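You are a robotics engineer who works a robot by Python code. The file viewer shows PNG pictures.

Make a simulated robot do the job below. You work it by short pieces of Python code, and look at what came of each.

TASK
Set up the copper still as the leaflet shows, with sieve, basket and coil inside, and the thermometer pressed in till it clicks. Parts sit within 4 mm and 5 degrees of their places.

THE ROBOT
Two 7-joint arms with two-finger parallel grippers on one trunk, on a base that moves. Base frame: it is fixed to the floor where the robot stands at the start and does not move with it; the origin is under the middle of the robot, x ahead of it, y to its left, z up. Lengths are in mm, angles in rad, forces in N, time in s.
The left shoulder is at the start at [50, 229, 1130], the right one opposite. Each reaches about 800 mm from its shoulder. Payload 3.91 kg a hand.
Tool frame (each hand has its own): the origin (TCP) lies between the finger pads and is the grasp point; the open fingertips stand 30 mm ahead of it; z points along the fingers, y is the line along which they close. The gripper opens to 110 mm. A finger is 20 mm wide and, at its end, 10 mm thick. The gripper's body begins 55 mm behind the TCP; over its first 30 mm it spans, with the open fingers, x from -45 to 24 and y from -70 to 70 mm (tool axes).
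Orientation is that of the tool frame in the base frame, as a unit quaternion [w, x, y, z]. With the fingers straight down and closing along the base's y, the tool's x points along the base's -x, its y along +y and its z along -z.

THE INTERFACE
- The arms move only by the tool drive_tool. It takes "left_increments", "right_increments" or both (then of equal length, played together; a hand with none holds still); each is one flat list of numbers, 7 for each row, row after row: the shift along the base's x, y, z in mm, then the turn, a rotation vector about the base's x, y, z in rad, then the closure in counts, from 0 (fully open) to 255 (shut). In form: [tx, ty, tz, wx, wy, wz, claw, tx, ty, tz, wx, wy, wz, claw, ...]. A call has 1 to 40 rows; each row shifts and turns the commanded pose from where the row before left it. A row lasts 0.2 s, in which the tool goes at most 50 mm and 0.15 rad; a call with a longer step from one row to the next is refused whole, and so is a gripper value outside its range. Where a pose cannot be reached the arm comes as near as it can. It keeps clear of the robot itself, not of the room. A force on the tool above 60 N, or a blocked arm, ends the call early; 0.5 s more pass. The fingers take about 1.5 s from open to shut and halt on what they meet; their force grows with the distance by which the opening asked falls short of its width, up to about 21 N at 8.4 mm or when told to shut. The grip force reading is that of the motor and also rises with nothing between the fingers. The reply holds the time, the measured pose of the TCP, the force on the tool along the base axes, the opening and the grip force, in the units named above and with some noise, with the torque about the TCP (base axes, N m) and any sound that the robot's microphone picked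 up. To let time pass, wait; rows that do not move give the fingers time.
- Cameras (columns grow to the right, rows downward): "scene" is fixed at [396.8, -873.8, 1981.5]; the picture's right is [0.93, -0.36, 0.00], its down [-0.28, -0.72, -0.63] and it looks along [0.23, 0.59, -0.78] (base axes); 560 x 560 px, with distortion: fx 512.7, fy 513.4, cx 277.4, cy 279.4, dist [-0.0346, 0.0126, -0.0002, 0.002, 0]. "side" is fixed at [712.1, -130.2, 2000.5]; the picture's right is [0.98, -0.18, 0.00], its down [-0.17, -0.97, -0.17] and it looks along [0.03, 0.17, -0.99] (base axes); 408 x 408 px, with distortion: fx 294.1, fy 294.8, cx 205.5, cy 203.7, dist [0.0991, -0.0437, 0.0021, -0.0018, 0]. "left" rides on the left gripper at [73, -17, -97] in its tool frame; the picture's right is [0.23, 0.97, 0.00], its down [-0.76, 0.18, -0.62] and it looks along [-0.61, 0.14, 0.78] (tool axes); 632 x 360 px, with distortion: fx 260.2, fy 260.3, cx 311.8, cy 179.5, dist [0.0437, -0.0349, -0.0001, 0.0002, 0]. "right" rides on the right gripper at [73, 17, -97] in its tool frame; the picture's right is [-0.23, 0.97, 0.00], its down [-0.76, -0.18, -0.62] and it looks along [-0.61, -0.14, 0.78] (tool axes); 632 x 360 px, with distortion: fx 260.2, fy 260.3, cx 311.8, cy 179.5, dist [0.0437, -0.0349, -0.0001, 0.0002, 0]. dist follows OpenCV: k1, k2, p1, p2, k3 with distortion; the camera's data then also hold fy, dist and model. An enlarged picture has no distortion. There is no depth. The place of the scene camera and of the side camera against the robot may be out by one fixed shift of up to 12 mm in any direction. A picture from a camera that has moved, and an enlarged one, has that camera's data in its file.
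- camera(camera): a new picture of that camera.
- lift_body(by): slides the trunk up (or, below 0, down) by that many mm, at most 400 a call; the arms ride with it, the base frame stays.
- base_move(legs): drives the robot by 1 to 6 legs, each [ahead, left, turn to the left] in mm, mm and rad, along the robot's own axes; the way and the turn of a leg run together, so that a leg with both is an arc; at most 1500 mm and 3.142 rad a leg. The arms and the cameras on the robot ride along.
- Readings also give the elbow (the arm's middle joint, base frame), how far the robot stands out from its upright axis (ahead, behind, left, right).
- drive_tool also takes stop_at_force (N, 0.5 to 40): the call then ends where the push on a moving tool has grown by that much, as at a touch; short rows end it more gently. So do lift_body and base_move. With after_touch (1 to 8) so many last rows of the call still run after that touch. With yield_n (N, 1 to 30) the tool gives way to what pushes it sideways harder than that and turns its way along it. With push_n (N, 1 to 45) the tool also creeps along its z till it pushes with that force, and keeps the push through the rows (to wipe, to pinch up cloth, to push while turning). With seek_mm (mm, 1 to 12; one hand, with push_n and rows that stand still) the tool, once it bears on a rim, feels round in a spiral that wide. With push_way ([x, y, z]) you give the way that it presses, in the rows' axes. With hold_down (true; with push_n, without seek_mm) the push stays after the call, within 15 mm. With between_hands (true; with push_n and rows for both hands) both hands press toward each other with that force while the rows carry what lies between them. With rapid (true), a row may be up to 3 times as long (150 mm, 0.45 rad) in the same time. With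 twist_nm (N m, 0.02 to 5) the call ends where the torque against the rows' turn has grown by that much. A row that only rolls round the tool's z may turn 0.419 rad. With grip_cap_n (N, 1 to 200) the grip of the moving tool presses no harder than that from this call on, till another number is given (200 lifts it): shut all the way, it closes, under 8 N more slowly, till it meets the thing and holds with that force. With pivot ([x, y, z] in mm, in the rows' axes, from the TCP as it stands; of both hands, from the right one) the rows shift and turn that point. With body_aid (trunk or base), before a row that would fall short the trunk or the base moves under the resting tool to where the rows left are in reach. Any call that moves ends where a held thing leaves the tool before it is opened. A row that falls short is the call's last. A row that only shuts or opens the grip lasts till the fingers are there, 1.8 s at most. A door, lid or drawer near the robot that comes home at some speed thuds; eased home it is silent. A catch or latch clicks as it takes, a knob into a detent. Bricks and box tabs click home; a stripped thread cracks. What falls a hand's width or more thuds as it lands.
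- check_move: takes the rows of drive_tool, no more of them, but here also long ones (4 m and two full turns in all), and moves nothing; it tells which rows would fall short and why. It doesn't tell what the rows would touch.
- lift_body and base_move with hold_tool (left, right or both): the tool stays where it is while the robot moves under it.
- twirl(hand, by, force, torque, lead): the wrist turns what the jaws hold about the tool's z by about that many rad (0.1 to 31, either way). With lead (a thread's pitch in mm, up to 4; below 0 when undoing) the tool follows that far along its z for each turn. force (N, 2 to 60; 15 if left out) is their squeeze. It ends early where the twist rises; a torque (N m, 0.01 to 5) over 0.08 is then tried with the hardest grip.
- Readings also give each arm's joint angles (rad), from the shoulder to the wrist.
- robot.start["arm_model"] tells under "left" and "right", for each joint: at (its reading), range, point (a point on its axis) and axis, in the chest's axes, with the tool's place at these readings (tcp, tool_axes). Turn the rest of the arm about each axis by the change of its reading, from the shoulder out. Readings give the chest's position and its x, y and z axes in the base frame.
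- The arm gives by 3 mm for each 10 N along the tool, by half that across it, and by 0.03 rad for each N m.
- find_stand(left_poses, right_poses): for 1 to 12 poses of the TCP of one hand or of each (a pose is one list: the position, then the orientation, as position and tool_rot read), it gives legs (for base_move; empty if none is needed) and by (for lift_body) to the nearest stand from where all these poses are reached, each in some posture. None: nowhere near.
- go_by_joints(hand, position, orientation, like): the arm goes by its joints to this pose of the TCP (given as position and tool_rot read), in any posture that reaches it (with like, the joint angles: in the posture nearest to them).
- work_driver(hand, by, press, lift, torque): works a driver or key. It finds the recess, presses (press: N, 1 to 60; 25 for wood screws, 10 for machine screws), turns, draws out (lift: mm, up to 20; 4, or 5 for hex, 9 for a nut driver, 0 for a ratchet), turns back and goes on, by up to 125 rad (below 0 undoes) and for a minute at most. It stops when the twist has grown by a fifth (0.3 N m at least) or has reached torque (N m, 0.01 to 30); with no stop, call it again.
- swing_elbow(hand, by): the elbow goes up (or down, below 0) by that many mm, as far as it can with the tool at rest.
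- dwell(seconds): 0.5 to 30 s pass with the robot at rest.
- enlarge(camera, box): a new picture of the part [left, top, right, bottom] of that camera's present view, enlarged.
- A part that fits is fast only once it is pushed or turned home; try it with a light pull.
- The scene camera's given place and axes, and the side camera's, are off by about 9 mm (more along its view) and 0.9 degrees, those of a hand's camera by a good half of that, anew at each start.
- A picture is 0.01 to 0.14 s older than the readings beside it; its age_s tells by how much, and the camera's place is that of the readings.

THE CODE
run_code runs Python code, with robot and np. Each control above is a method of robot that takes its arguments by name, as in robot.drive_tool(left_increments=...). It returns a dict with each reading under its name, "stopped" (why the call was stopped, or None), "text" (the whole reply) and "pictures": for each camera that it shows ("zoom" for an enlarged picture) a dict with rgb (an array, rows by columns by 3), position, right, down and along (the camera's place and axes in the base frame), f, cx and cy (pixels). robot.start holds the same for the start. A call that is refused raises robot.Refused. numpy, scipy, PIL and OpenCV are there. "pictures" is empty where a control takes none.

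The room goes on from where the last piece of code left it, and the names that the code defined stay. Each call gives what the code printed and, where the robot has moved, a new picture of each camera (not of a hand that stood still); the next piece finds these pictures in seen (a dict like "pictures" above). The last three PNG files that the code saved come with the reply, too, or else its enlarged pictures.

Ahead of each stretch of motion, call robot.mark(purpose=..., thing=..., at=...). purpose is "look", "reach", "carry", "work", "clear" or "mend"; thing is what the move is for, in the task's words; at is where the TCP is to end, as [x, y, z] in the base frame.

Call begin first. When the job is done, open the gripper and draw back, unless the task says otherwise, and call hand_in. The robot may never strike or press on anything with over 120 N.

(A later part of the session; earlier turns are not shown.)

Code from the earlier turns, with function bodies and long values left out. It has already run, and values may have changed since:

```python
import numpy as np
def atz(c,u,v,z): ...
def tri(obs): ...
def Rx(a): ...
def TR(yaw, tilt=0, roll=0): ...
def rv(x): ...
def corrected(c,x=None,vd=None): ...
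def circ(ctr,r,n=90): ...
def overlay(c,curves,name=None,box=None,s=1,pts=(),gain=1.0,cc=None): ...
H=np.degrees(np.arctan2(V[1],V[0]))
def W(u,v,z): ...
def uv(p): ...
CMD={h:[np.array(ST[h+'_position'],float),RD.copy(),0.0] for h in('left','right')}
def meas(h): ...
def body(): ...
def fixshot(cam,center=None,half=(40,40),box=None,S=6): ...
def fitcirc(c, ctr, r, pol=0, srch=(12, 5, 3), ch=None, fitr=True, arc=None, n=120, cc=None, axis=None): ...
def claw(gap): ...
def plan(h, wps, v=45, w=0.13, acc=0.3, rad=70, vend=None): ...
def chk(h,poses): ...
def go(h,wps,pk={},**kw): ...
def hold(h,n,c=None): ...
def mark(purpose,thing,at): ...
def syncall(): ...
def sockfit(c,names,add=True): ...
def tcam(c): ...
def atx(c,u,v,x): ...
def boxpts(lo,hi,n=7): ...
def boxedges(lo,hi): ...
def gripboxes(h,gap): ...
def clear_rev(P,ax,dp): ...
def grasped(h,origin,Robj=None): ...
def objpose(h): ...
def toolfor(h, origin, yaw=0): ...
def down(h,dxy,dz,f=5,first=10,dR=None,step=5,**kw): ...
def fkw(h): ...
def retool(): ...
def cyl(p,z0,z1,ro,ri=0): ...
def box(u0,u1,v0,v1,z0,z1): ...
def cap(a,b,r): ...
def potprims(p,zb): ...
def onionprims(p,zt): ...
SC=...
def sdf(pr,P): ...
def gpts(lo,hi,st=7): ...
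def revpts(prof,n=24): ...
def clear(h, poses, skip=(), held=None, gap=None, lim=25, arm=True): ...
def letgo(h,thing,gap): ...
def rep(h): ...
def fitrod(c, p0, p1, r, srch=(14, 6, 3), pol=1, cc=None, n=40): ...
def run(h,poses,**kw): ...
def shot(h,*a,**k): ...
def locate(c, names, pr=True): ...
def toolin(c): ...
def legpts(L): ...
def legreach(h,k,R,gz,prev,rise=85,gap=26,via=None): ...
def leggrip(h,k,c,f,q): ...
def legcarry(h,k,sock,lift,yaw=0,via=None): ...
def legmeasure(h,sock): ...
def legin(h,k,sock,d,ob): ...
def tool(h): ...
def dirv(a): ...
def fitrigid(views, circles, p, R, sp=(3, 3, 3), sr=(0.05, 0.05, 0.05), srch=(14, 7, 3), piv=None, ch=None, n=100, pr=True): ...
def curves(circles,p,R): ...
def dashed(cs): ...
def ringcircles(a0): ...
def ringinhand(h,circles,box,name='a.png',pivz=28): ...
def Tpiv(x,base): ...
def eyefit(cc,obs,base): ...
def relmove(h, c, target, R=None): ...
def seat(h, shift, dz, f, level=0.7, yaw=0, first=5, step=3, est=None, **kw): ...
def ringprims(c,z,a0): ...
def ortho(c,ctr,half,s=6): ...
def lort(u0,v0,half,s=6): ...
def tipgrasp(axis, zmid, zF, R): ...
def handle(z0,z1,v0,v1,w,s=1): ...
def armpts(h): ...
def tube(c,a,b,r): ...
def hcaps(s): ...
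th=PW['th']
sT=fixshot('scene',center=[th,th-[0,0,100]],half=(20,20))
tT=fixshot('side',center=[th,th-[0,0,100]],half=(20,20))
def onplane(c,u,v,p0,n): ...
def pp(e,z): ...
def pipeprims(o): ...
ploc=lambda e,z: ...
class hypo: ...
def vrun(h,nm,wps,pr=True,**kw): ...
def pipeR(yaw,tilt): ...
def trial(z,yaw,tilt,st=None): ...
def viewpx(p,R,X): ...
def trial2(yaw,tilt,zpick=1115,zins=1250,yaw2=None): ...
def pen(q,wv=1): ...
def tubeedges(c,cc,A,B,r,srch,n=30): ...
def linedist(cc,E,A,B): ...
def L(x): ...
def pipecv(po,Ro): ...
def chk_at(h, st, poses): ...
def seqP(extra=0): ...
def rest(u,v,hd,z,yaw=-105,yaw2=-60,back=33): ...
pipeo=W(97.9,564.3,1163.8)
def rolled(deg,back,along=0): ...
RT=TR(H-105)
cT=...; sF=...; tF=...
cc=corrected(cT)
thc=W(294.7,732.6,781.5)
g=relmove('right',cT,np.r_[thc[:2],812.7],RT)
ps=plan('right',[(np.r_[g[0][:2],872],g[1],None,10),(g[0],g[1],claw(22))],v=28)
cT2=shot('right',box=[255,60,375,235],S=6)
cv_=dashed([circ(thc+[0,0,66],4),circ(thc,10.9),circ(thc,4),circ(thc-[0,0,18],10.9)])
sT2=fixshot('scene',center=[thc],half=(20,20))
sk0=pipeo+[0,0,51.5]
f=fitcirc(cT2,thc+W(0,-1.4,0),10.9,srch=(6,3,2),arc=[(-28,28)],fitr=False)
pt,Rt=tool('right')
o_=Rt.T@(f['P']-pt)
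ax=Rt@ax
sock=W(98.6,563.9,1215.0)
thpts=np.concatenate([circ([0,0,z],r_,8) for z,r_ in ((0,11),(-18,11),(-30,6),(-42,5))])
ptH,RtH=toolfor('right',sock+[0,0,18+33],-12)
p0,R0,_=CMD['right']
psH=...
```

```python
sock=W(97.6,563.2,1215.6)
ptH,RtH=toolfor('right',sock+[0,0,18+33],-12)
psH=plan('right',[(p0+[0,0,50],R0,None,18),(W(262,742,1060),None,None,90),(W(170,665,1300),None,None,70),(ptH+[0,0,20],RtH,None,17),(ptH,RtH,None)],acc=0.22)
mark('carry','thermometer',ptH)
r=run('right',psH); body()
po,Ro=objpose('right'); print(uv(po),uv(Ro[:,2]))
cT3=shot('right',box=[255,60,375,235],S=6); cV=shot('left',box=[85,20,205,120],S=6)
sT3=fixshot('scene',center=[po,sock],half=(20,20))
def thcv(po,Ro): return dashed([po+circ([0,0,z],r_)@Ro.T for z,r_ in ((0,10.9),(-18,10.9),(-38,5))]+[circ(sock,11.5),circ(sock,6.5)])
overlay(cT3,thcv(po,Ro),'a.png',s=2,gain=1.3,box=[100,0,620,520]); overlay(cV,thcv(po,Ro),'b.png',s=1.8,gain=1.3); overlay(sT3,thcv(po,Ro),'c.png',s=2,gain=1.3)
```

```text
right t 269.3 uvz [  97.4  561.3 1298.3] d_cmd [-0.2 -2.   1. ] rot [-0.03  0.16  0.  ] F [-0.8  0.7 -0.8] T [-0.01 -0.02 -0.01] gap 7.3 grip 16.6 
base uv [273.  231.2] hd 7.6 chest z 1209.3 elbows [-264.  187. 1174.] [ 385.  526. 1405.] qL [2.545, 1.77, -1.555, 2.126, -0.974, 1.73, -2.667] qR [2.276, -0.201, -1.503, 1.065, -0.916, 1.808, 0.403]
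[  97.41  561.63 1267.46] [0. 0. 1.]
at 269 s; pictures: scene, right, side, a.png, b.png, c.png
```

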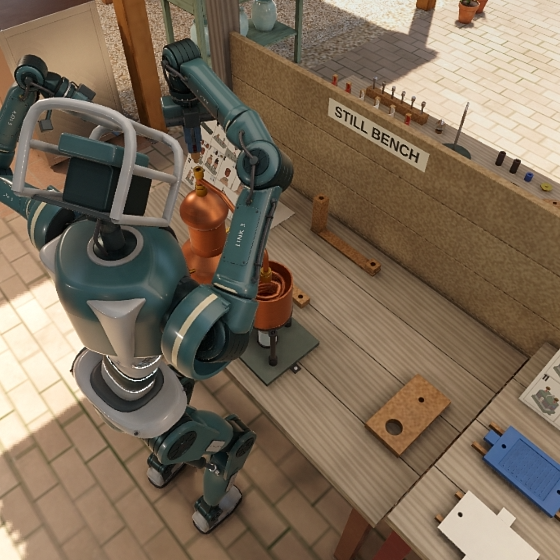

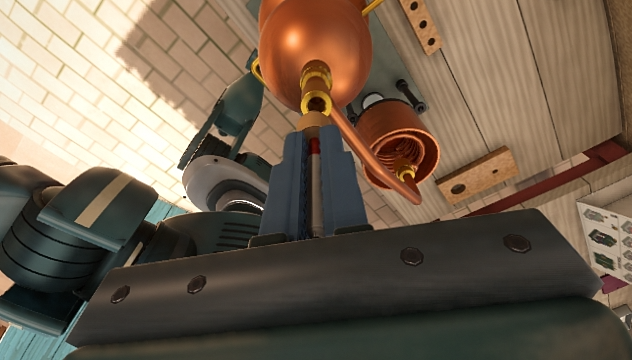

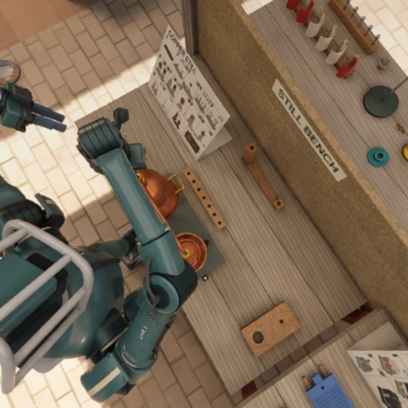

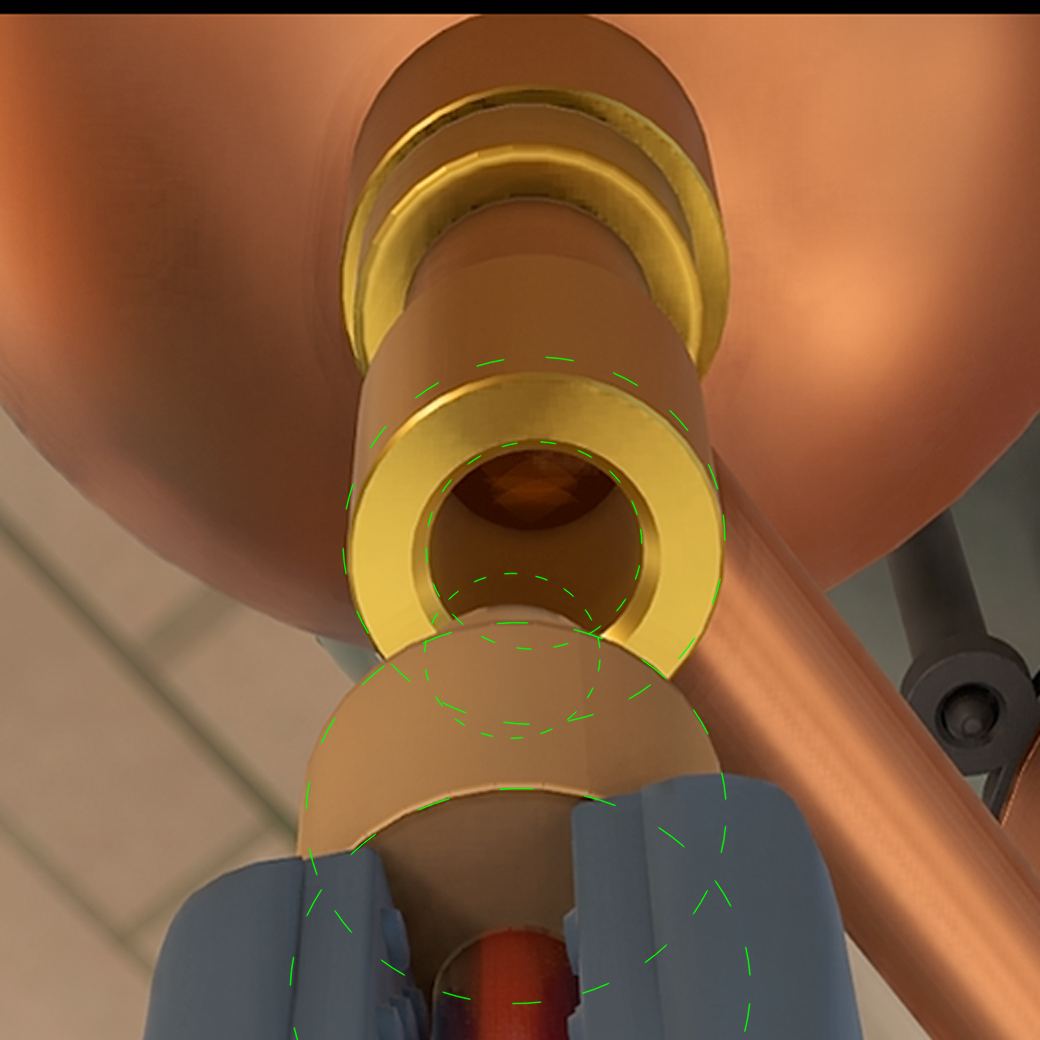

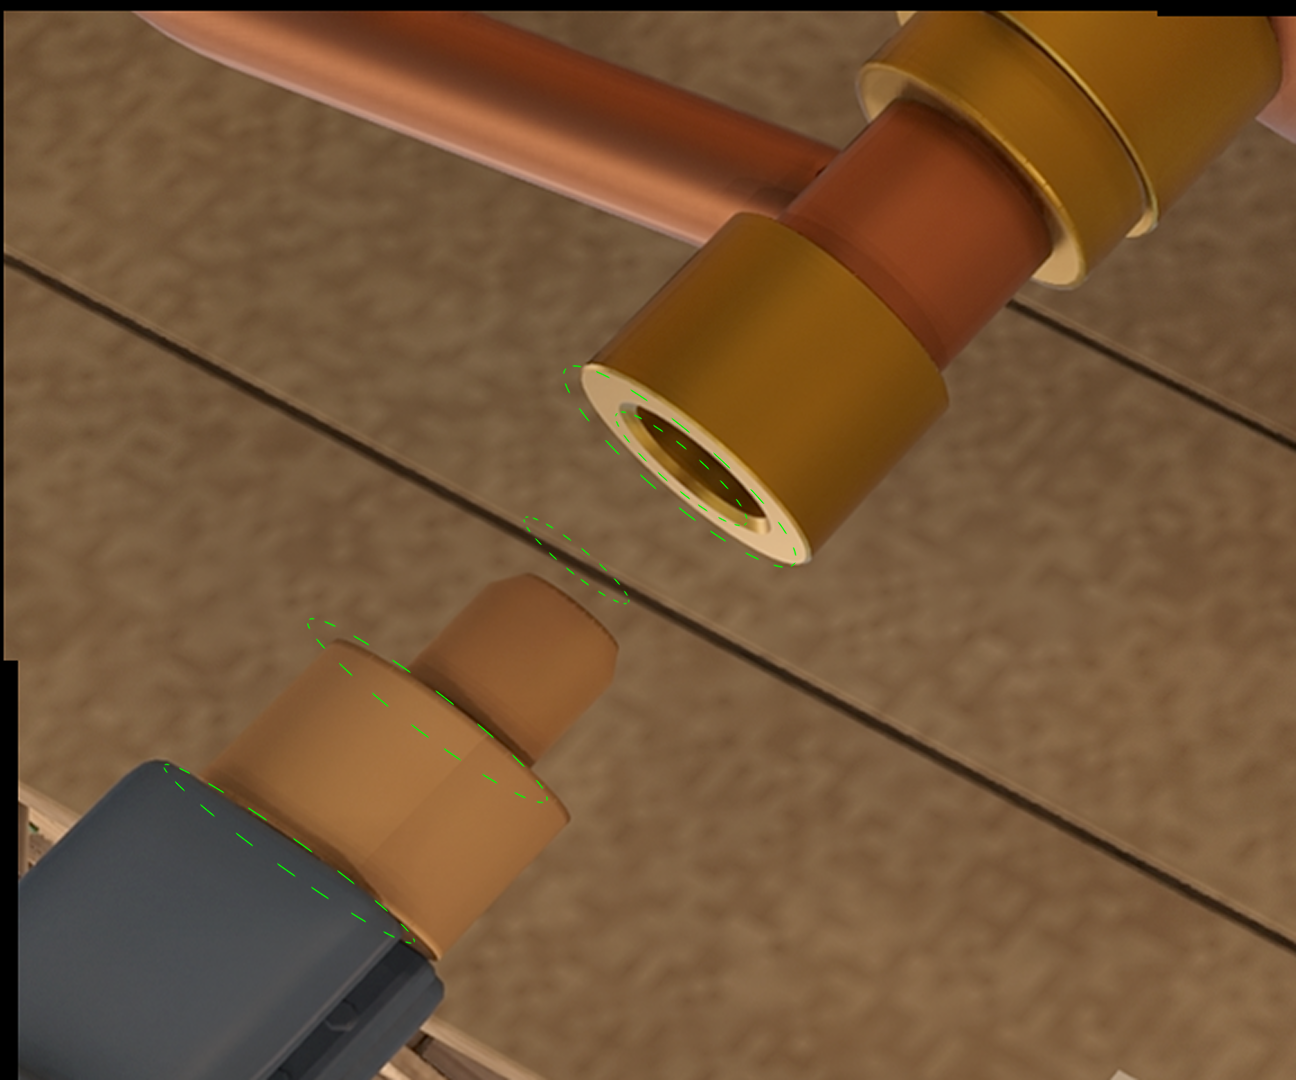

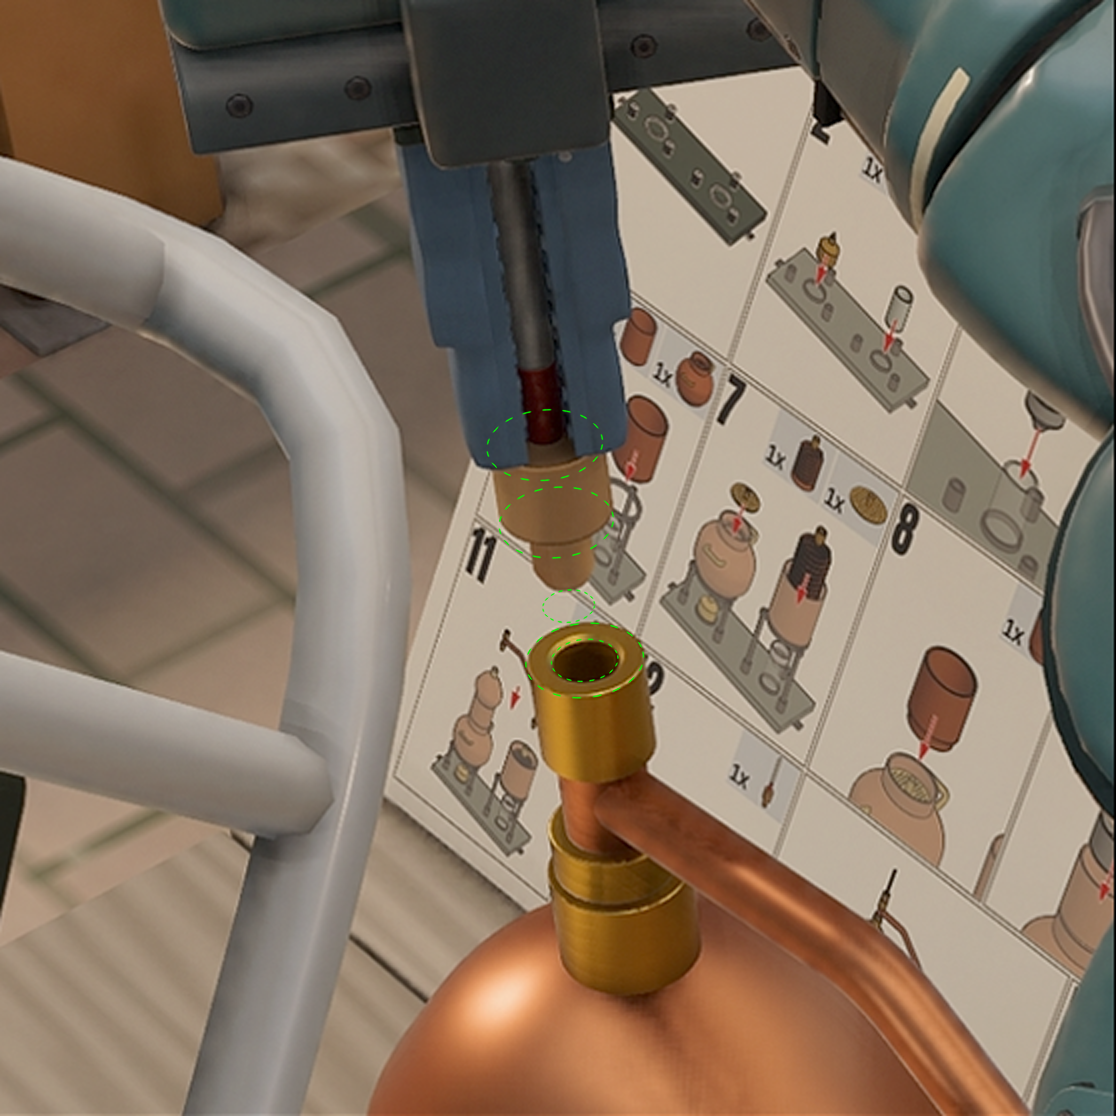

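```python
mark('work','thermometer',ptH-[0,0,36])
r=seat('right',W(1.6,1.0,0),16.5,f=3,step=4,first=8,level=0.5)
po,Ro=objpose('right'); print(uv(po),uv(Ro[:,2]))
cT4=shot('right',box=[255,60,375,235],S=6); cV=shot('left',box=[85,20,205,120],S=6)
sT4=fixshot('scene',center=[po,sock],half=(20,20))
def thcv(po,Ro): return dashed([po+circ([0,0,z],r_)@Ro.T for z,r_ in ((0,10.9),(-18,10.9))]+[circ(sock,11.5)])
overlay(cT4,thcv(po,Ro),'a.png',s=2,gain=1.3,box=[100,0,620,520]); overlay(cV,thcv(po,Ro),'b.png',s=3,gain=1.3,box=[150,80,560,490]); overlay(sT4,thcv(po,Ro),'c.png',s=4,gain=1.3,box=[180,160,400,420])
```

```text
right t 270.7 uvz [  99.2  564.2 1281.4] d_cmd [0.  0.  0.6] rot [-0.04  0.24  0.  ] F [-0.   0.8 -0.9] T [ 0.01  0.03 -0.01] gap 7.3 grip 16.3 
[  99.16  564.07 1250.71] [0. 0. 1.]
at 271 s; pictures: scene, right, side, a.png, b.png, c.png
```

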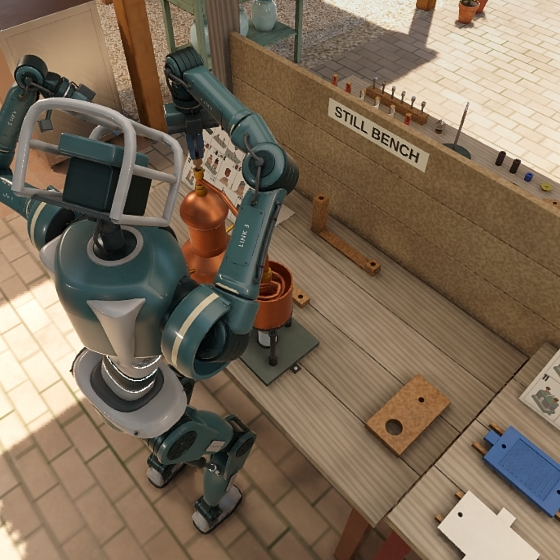

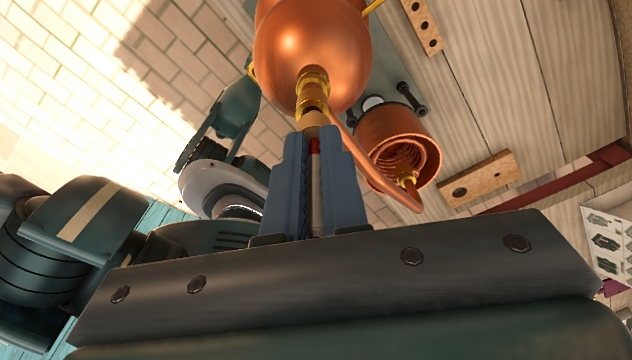

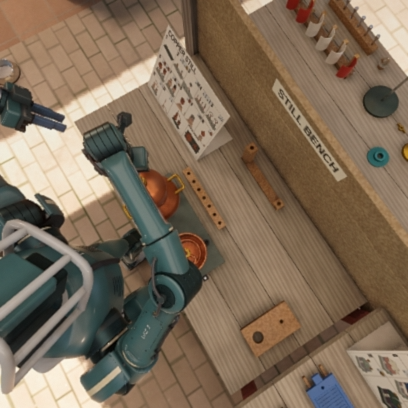

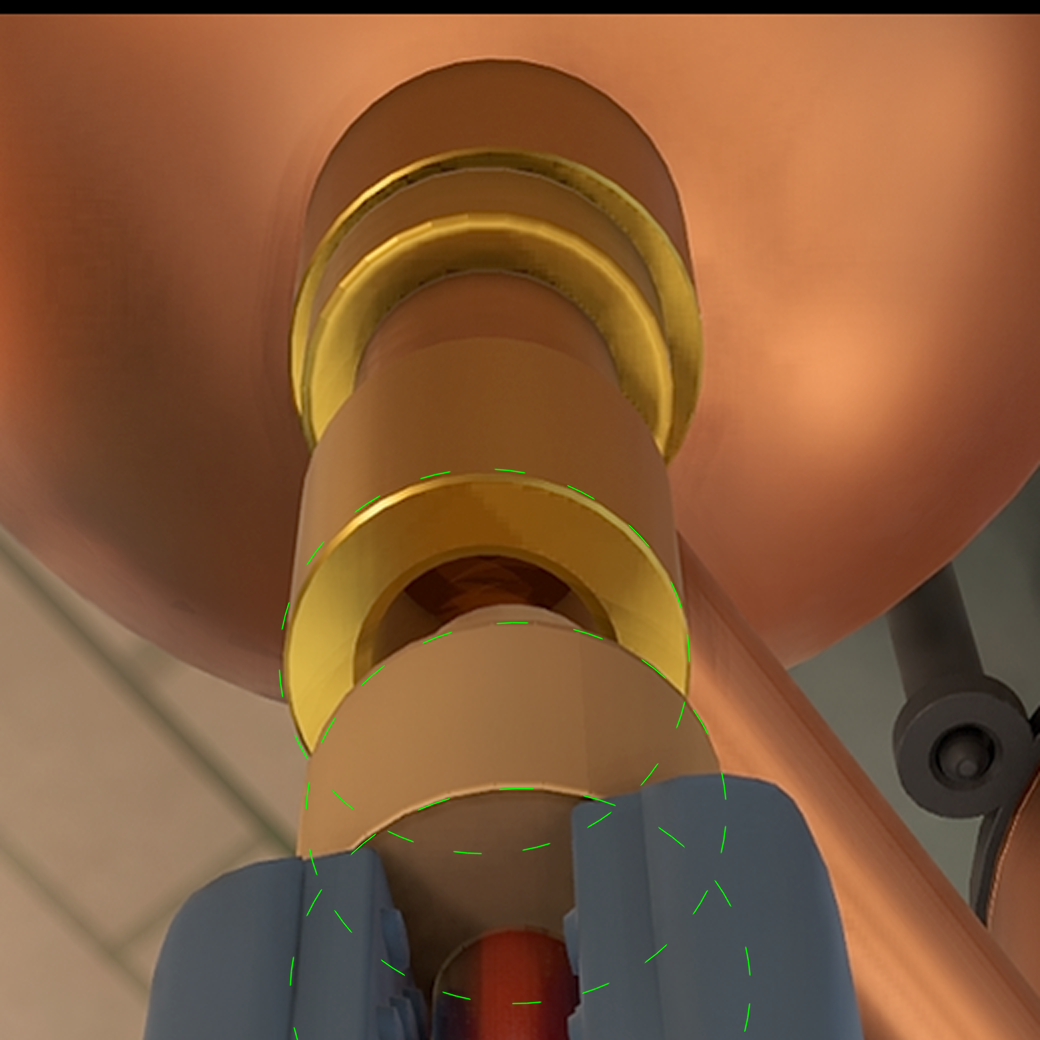

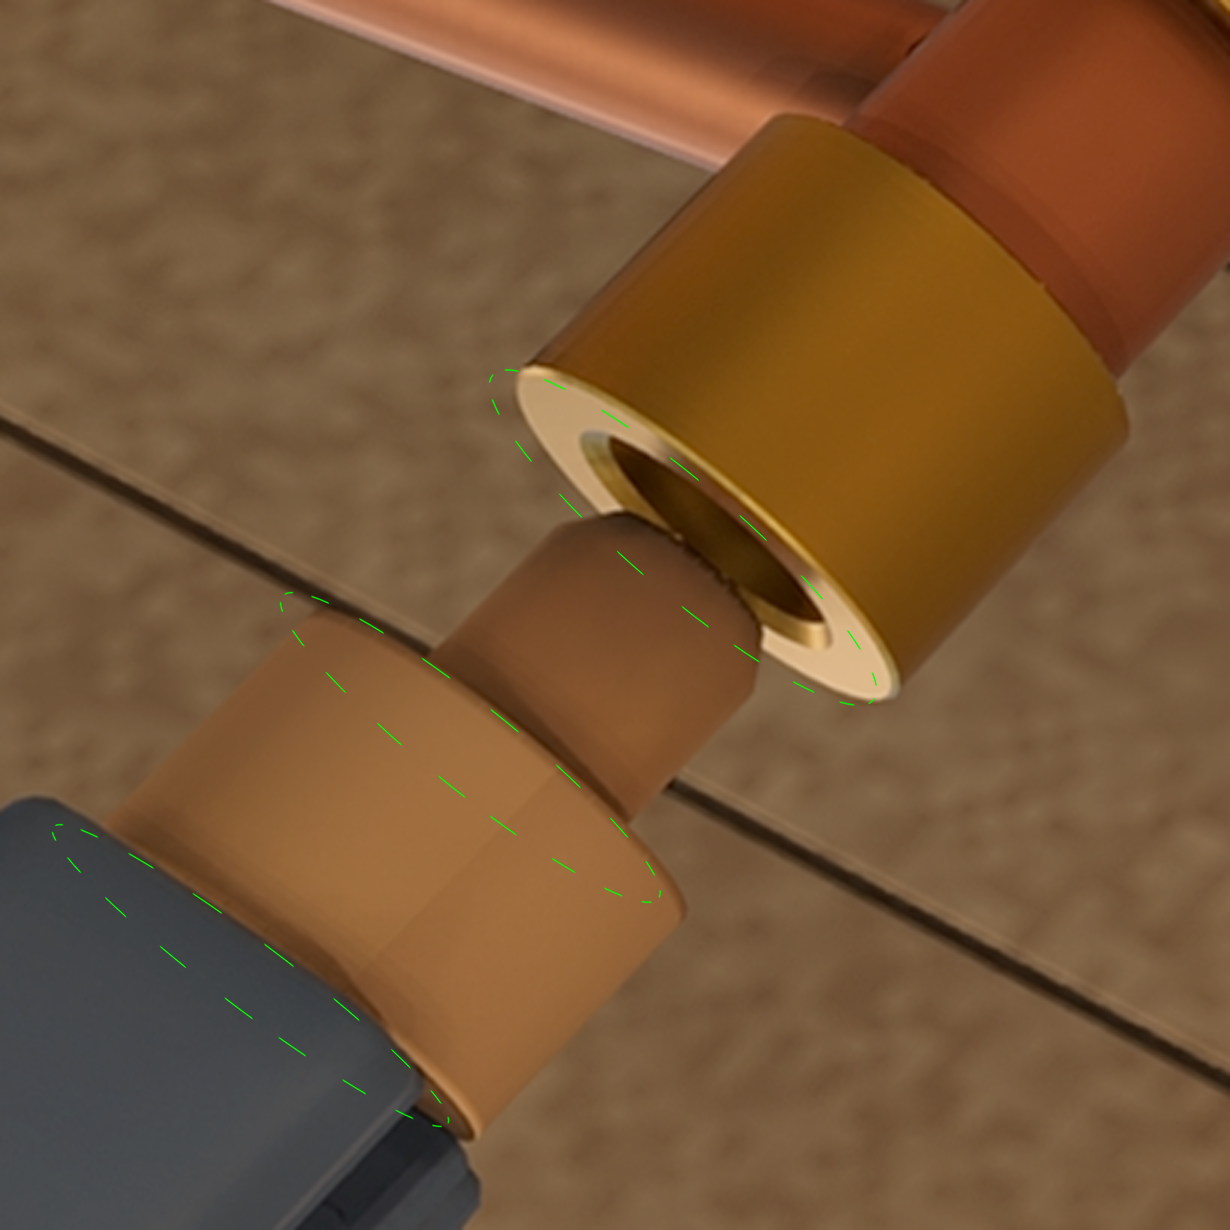

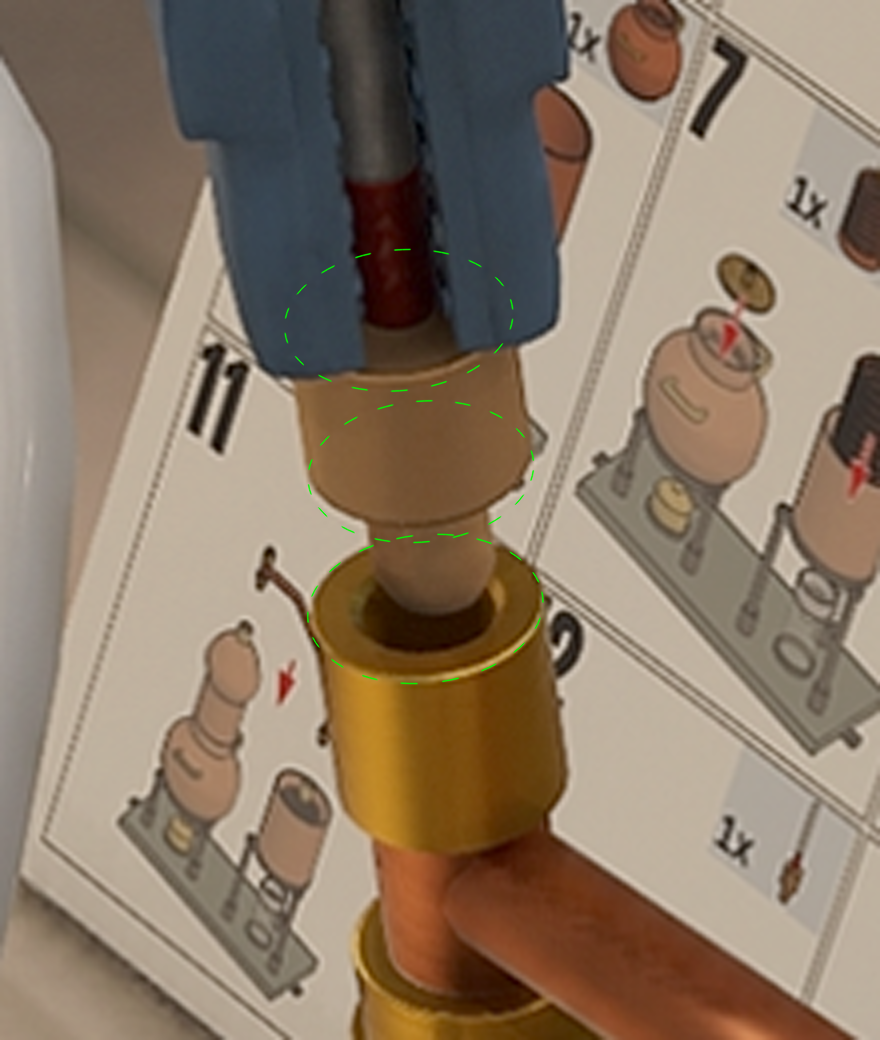

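```python
r=seat('right',W(-0.4,-1.3,0),20,f=4,step=2,first=2,level=0)
print(r['text'].split('\n')[-3:], [k for k in r if 'sound' in k or 'hear' in k])
po,Ro=objpose('right'); print(uv(po),uv(Ro[:,2]))
cV=shot('left',box=[85,20,205,120],S=6); overlay(cV,[],'b.png',s=2,gain=1.3)
```

```text
right t 272.9 uvz [  99.8  562.5 1268.7] d_cmd [ 1.1 -0.4  7.9] rot [-0.04  0.24  0.  ] F [-1.   0.1 -0.2] T [0.03 0.03 0.  ] gap 7.3 grip 16.6 STOP
    stopped in row 9 (right hand): the force on the tool changed by as much as was asked
['chest axes: [[0.8774, 0.4797, 0.0], [-0.4797, 0.8774, 0.0], [0.0, 0.0, 1.0]]', 'stops so far: 1', "stopped in row 9 (right hand): the force on the tool changed by as much as was asked; the commanded pose now lies on the row's line, as far along as the tool got"] []
[  99.48  562.43 1238.18] [0. 0. 1.]
at 273 s; pictures: scene, right, side, b.png
```

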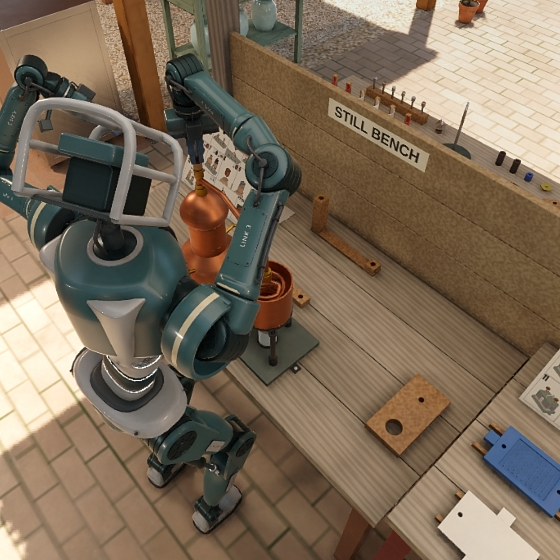

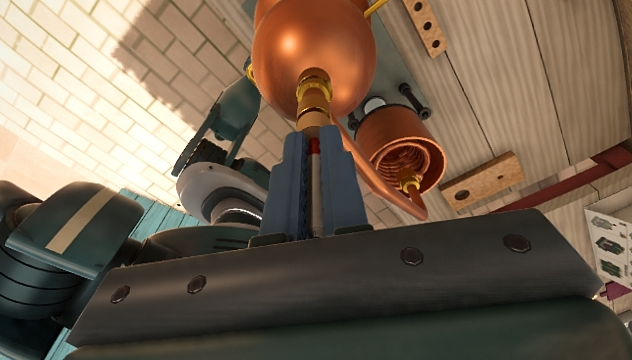

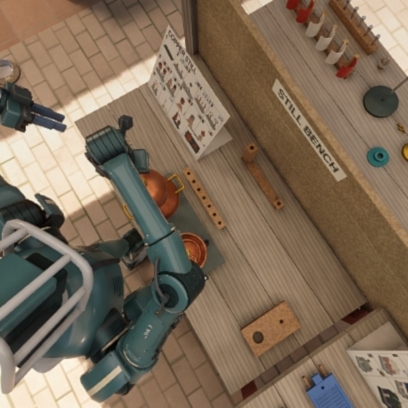

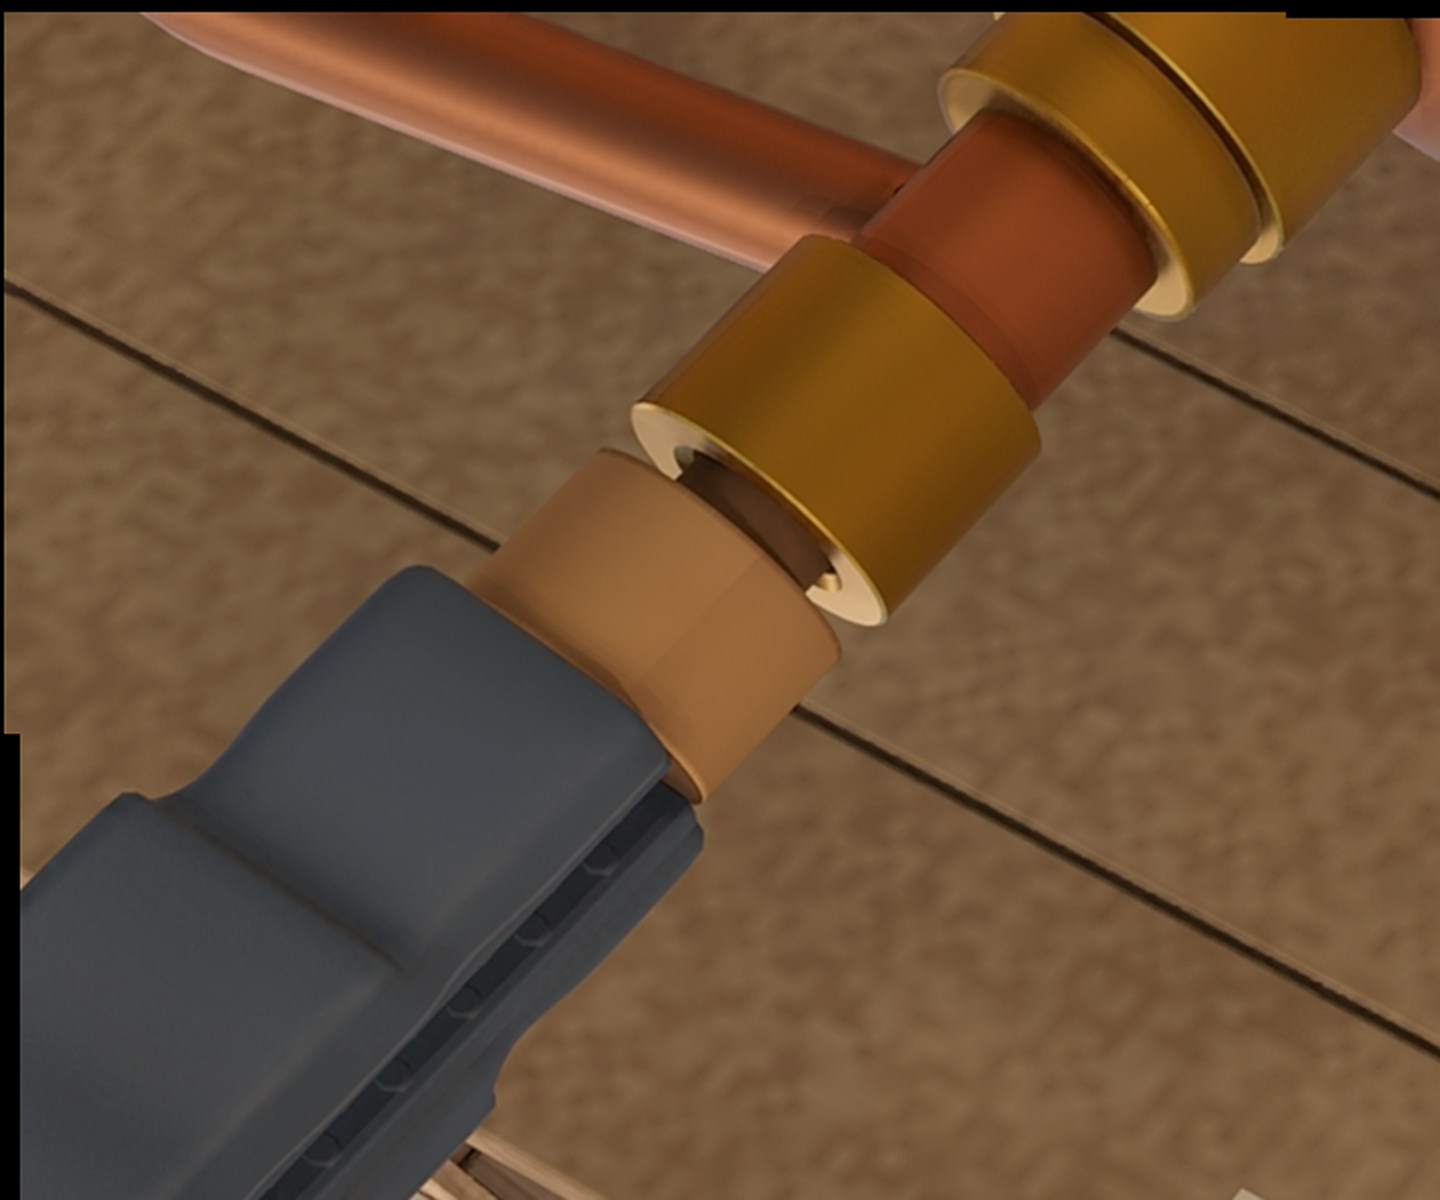

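```python
r=down('right',[0,0],13,f=22,step=1.0)
print(r['text'])
po,Ro=objpose('right'); print(uv(po),uv(Ro[:,2]))
cV=shot('left',box=[85,20,205,120],S=6); overlay(cV,[],'b.png',s=2,gain=1.3)
```

```text
right t 275.8 uvz [  99.3  563.1 1264.7] d_cmd [0.5 0.2 9. ] rot [0.05 0.64 0.  ] F [-0.5  0.5 17.3] T [ 0.04 -0.05  0.01] gap 7.3 grip 16.5 
    heard: snap
time_s: 275.8
left_position: [385.0, 280.1, 1277.3]
left_tool_rot: [0.334, -0.15, 0.919, -0.145]
left_contact_force: [1.1, -0.1, -0.7]
left_ft_torque: [0.0, 0.01, -0.01]
left_finger_gap: 28.1
left_gripper_force: 0.0
left_joint angles: [2.545, 1.77, -1.555, 2.128, -0.974, 1.728, -2.667]
left_elbow: [79.8, 313.9, 1174.1]
right_position: [561.1, 110.0, 1264.7]
right_tool_rot: [-0.006, 0.742, 0.67, 0.004]
right_contact_force: [0.3, 0.6, 17.3]
right_ft_torque: [-0.03, -0.05, 0.01]
right_finger_gap: 7.3
right_gripper_force: 16.5
right_joint angles: [2.222, -0.157, -1.529, 1.199, -0.946, 1.719, 0.454]
right_elbow: [648.7, -174.2, 1395.3]
right joints allow a turn about the tool's z of: [2.967, -3.491]
trunk travel left (down, up): [-430.0, 73.0]
robot x, y, heading: [313.9, -171.5, 0.5]
stands out: [431.0, 295.0, 594.0, 295.0]
chest position: [313.5, -172.9, 1210.0]
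chest axes: [[0.8774, 0.4797, 0.0009], [-0.4797, 0.8774, 0.0002], [-0.0007, -0.0006, 1.0]]
heard: snap
stops so far: 1
[  98.94  562.9  1231.94] [ 0.01 -0.    1.  ]
at 276 s; pictures: scene, right, side, b.png
```

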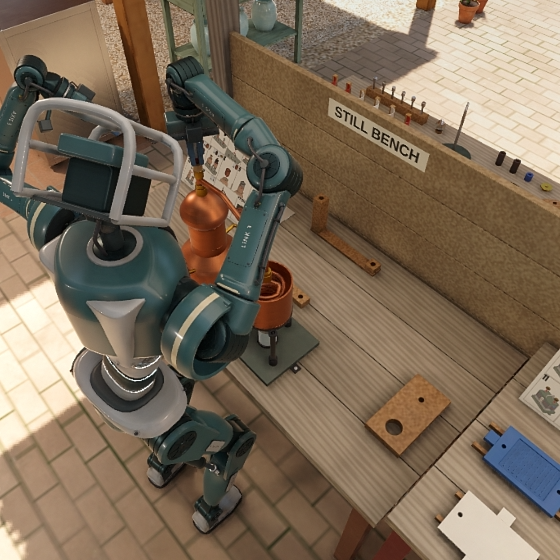

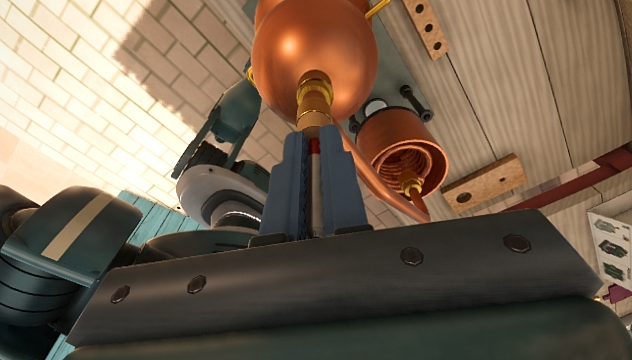

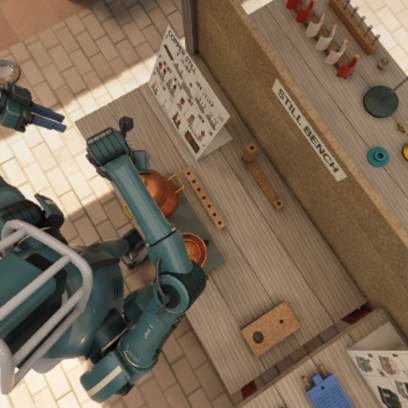

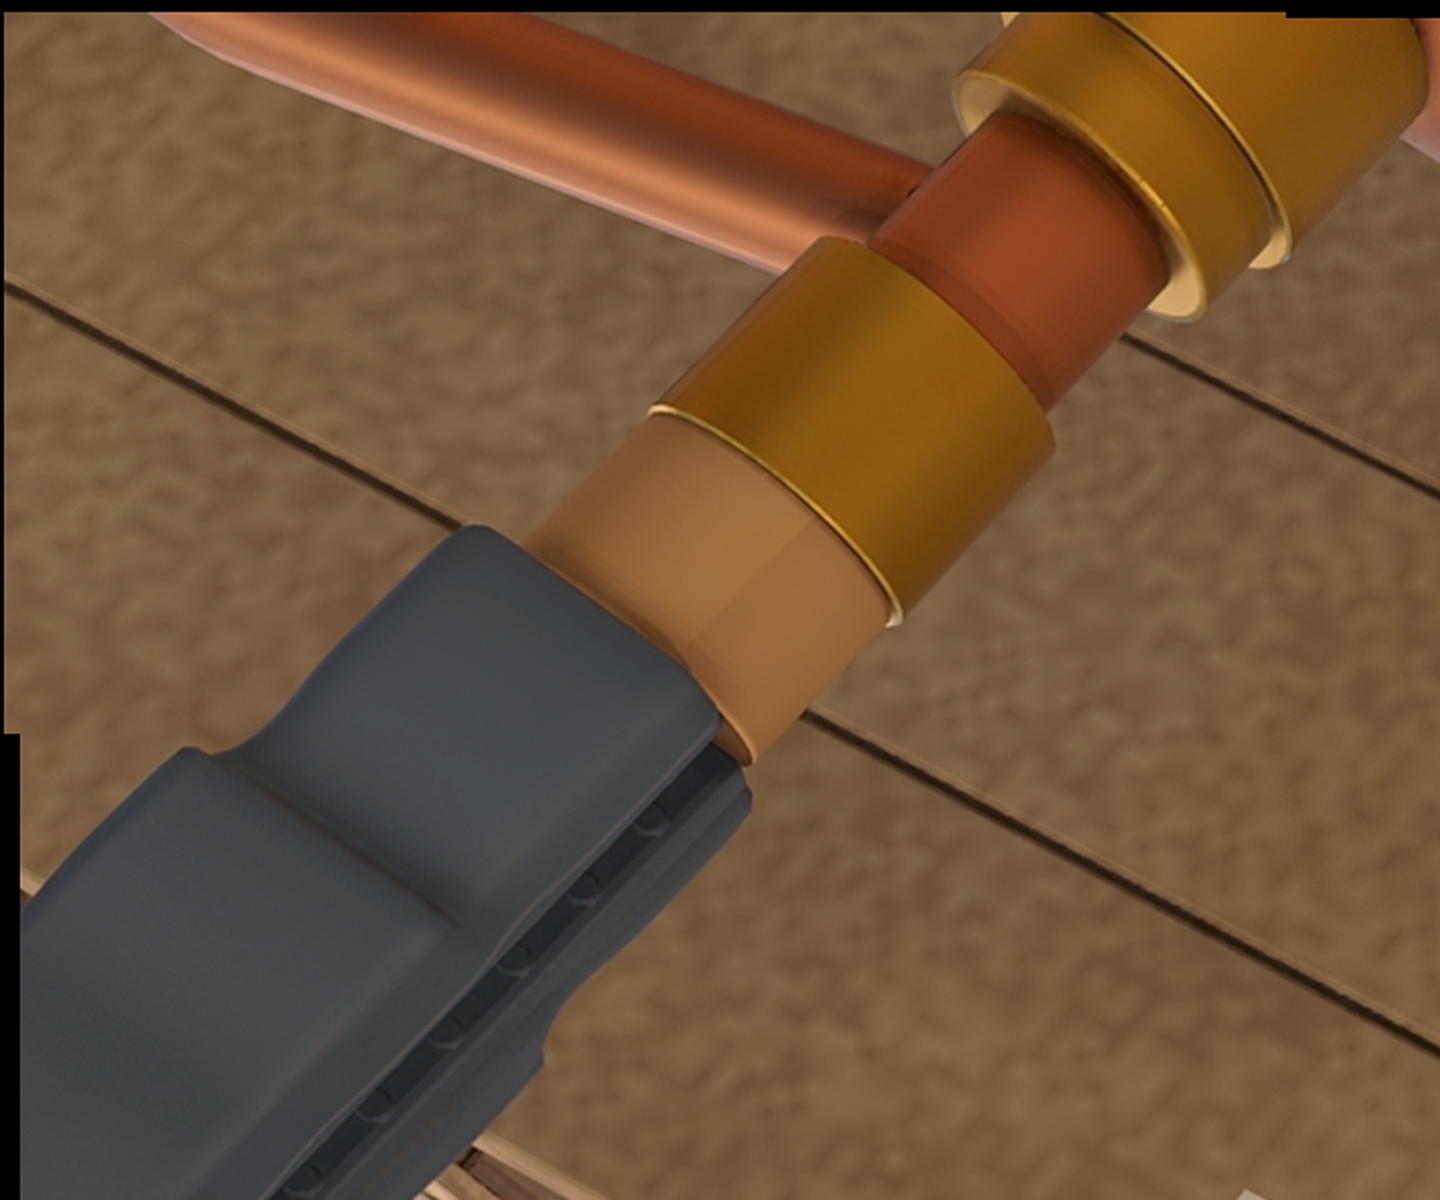

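```python
p0,R0,c0=CMD['right']; zseat=meas('right')[0][2]
mark('work','thermometer',np.r_[p0[:2],zseat+2])
ps=[(p0+[0,0,d],R0,c0) for d in (3,6,8.5,10,11.3)]
r=run('right',ps,settle=2); print(r.get('right_mean force'))
cV2=shot('left',box=[85,0,225,120],S=6); overlay(cV2,[],'b.png',s=1.7,gain=1.3)
```

```text
right t 277.3 uvz [  98.8  564.3 1268.3] d_cmd [0.  1.4 1.3] rot [-0.04  0.24  0.09] F [ 0.2 -0.2 -1.6] T [-0.03  0.01 -0.03] gap 7.3 grip 16.9 
[0.18, -0.36, -0.79]
at 277 s; pictures: scene, right, side, b.png
```

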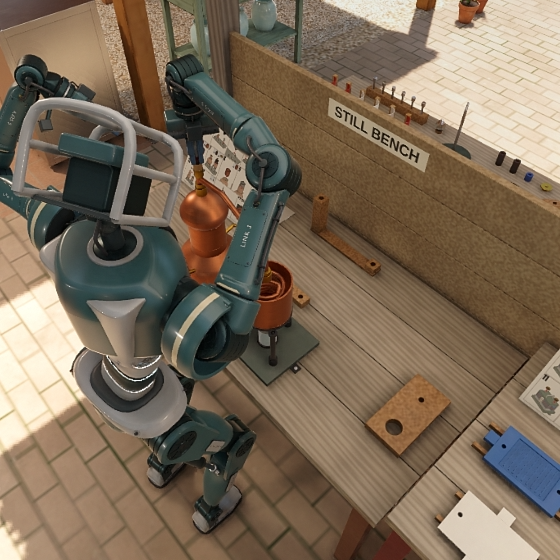

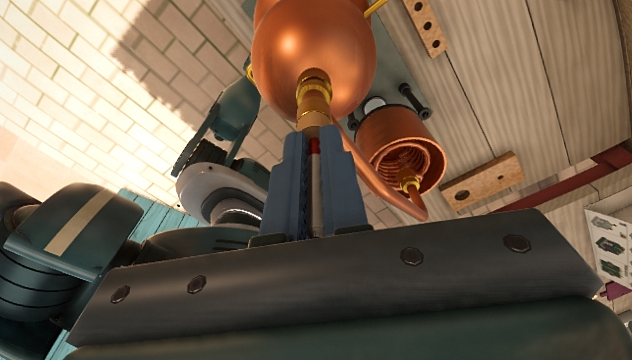

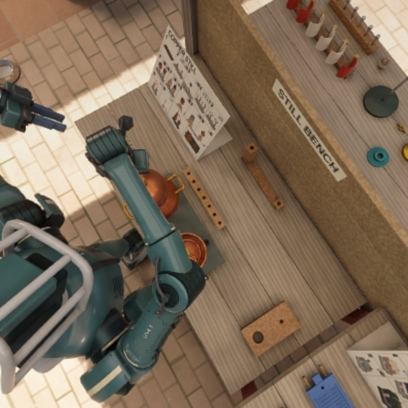

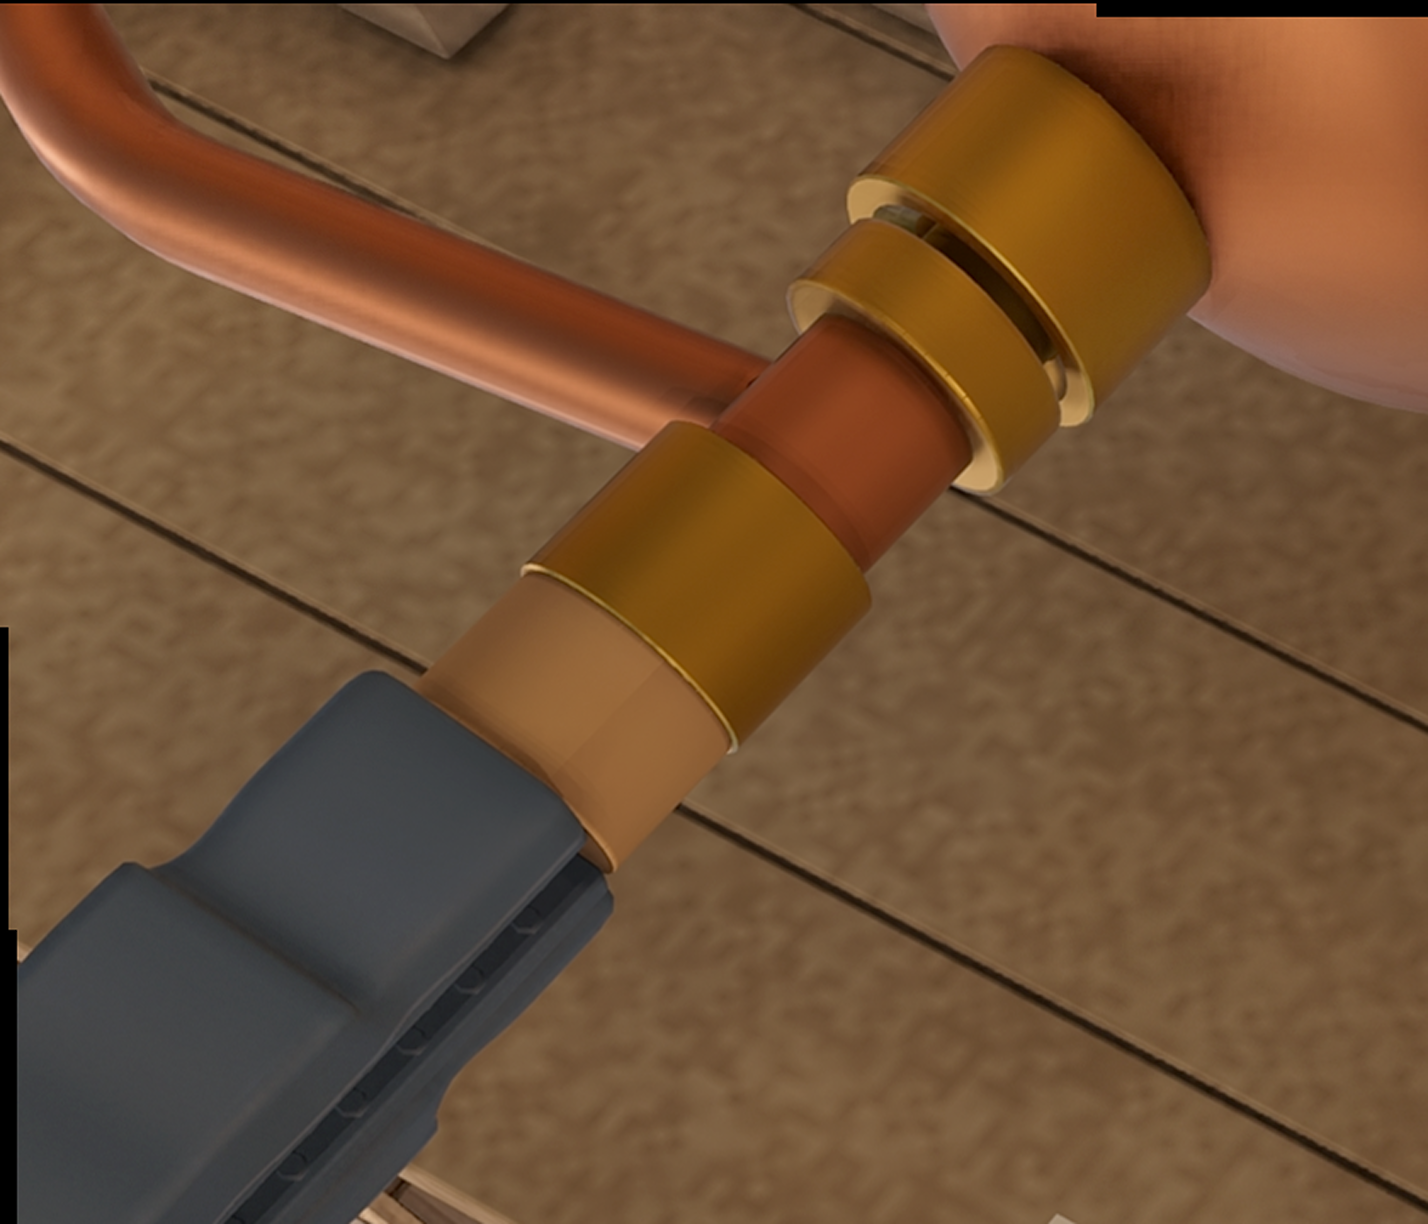

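```python
mark('work','thermometer',np.r_[CMD['right'][0][:2],zseat])
r=down('right',W(-0.3,-0.6,0),5.5,f=3.5,step=1.4,first=2)
cV2=shot('left',box=[85,0,225,120],S=6); overlay(cV2,[],'b.png',s=1.5,gain=1.3)
SC['th']=[cyl(sock,1215,1234,11),cyl(sock,1234,1303,4.2)]
p0,R0,_=CMD['right']; hd_=-np.r_[R0[:2,0],0]; cs_=CMD['right'][2]; CMD['right'][2]=claw(44)
psE=plan('right',[(p0+hd_*70+[0,0,14],R0,claw(44),45),(W(510,545,1235),TR(H-75),claw(70))])
clear('right',psE,lim=45); print(chk('right',psE)); CMD['right'][2]=cs_
```

```text
right t 278.9 uvz [  97.7  561.9 1264.6] d_cmd [-0.7 -0.4  3.1] rot [-0.04  0.24  0.09] F [-0.   0.5 -0.3] T [ 0.01 -0.    0.01] gap 7.3 grip 16.9 STOP
    stopped in row 4 (right hand): the force on the tool changed by as much as was asked
clear: fing-th 12.2@0.0, body-th 21.2@0.0, fing-pipe 24.0@0.0
   rows 12 q end [ 2.22  1.2  -1.45  2.18 -0.92  2.   -0.56] q7 -0.56 0.56 elbow [ 761.  450. 1290.]
every row is in reach
at 279 s; pictures: scene, right, side, b.png
```

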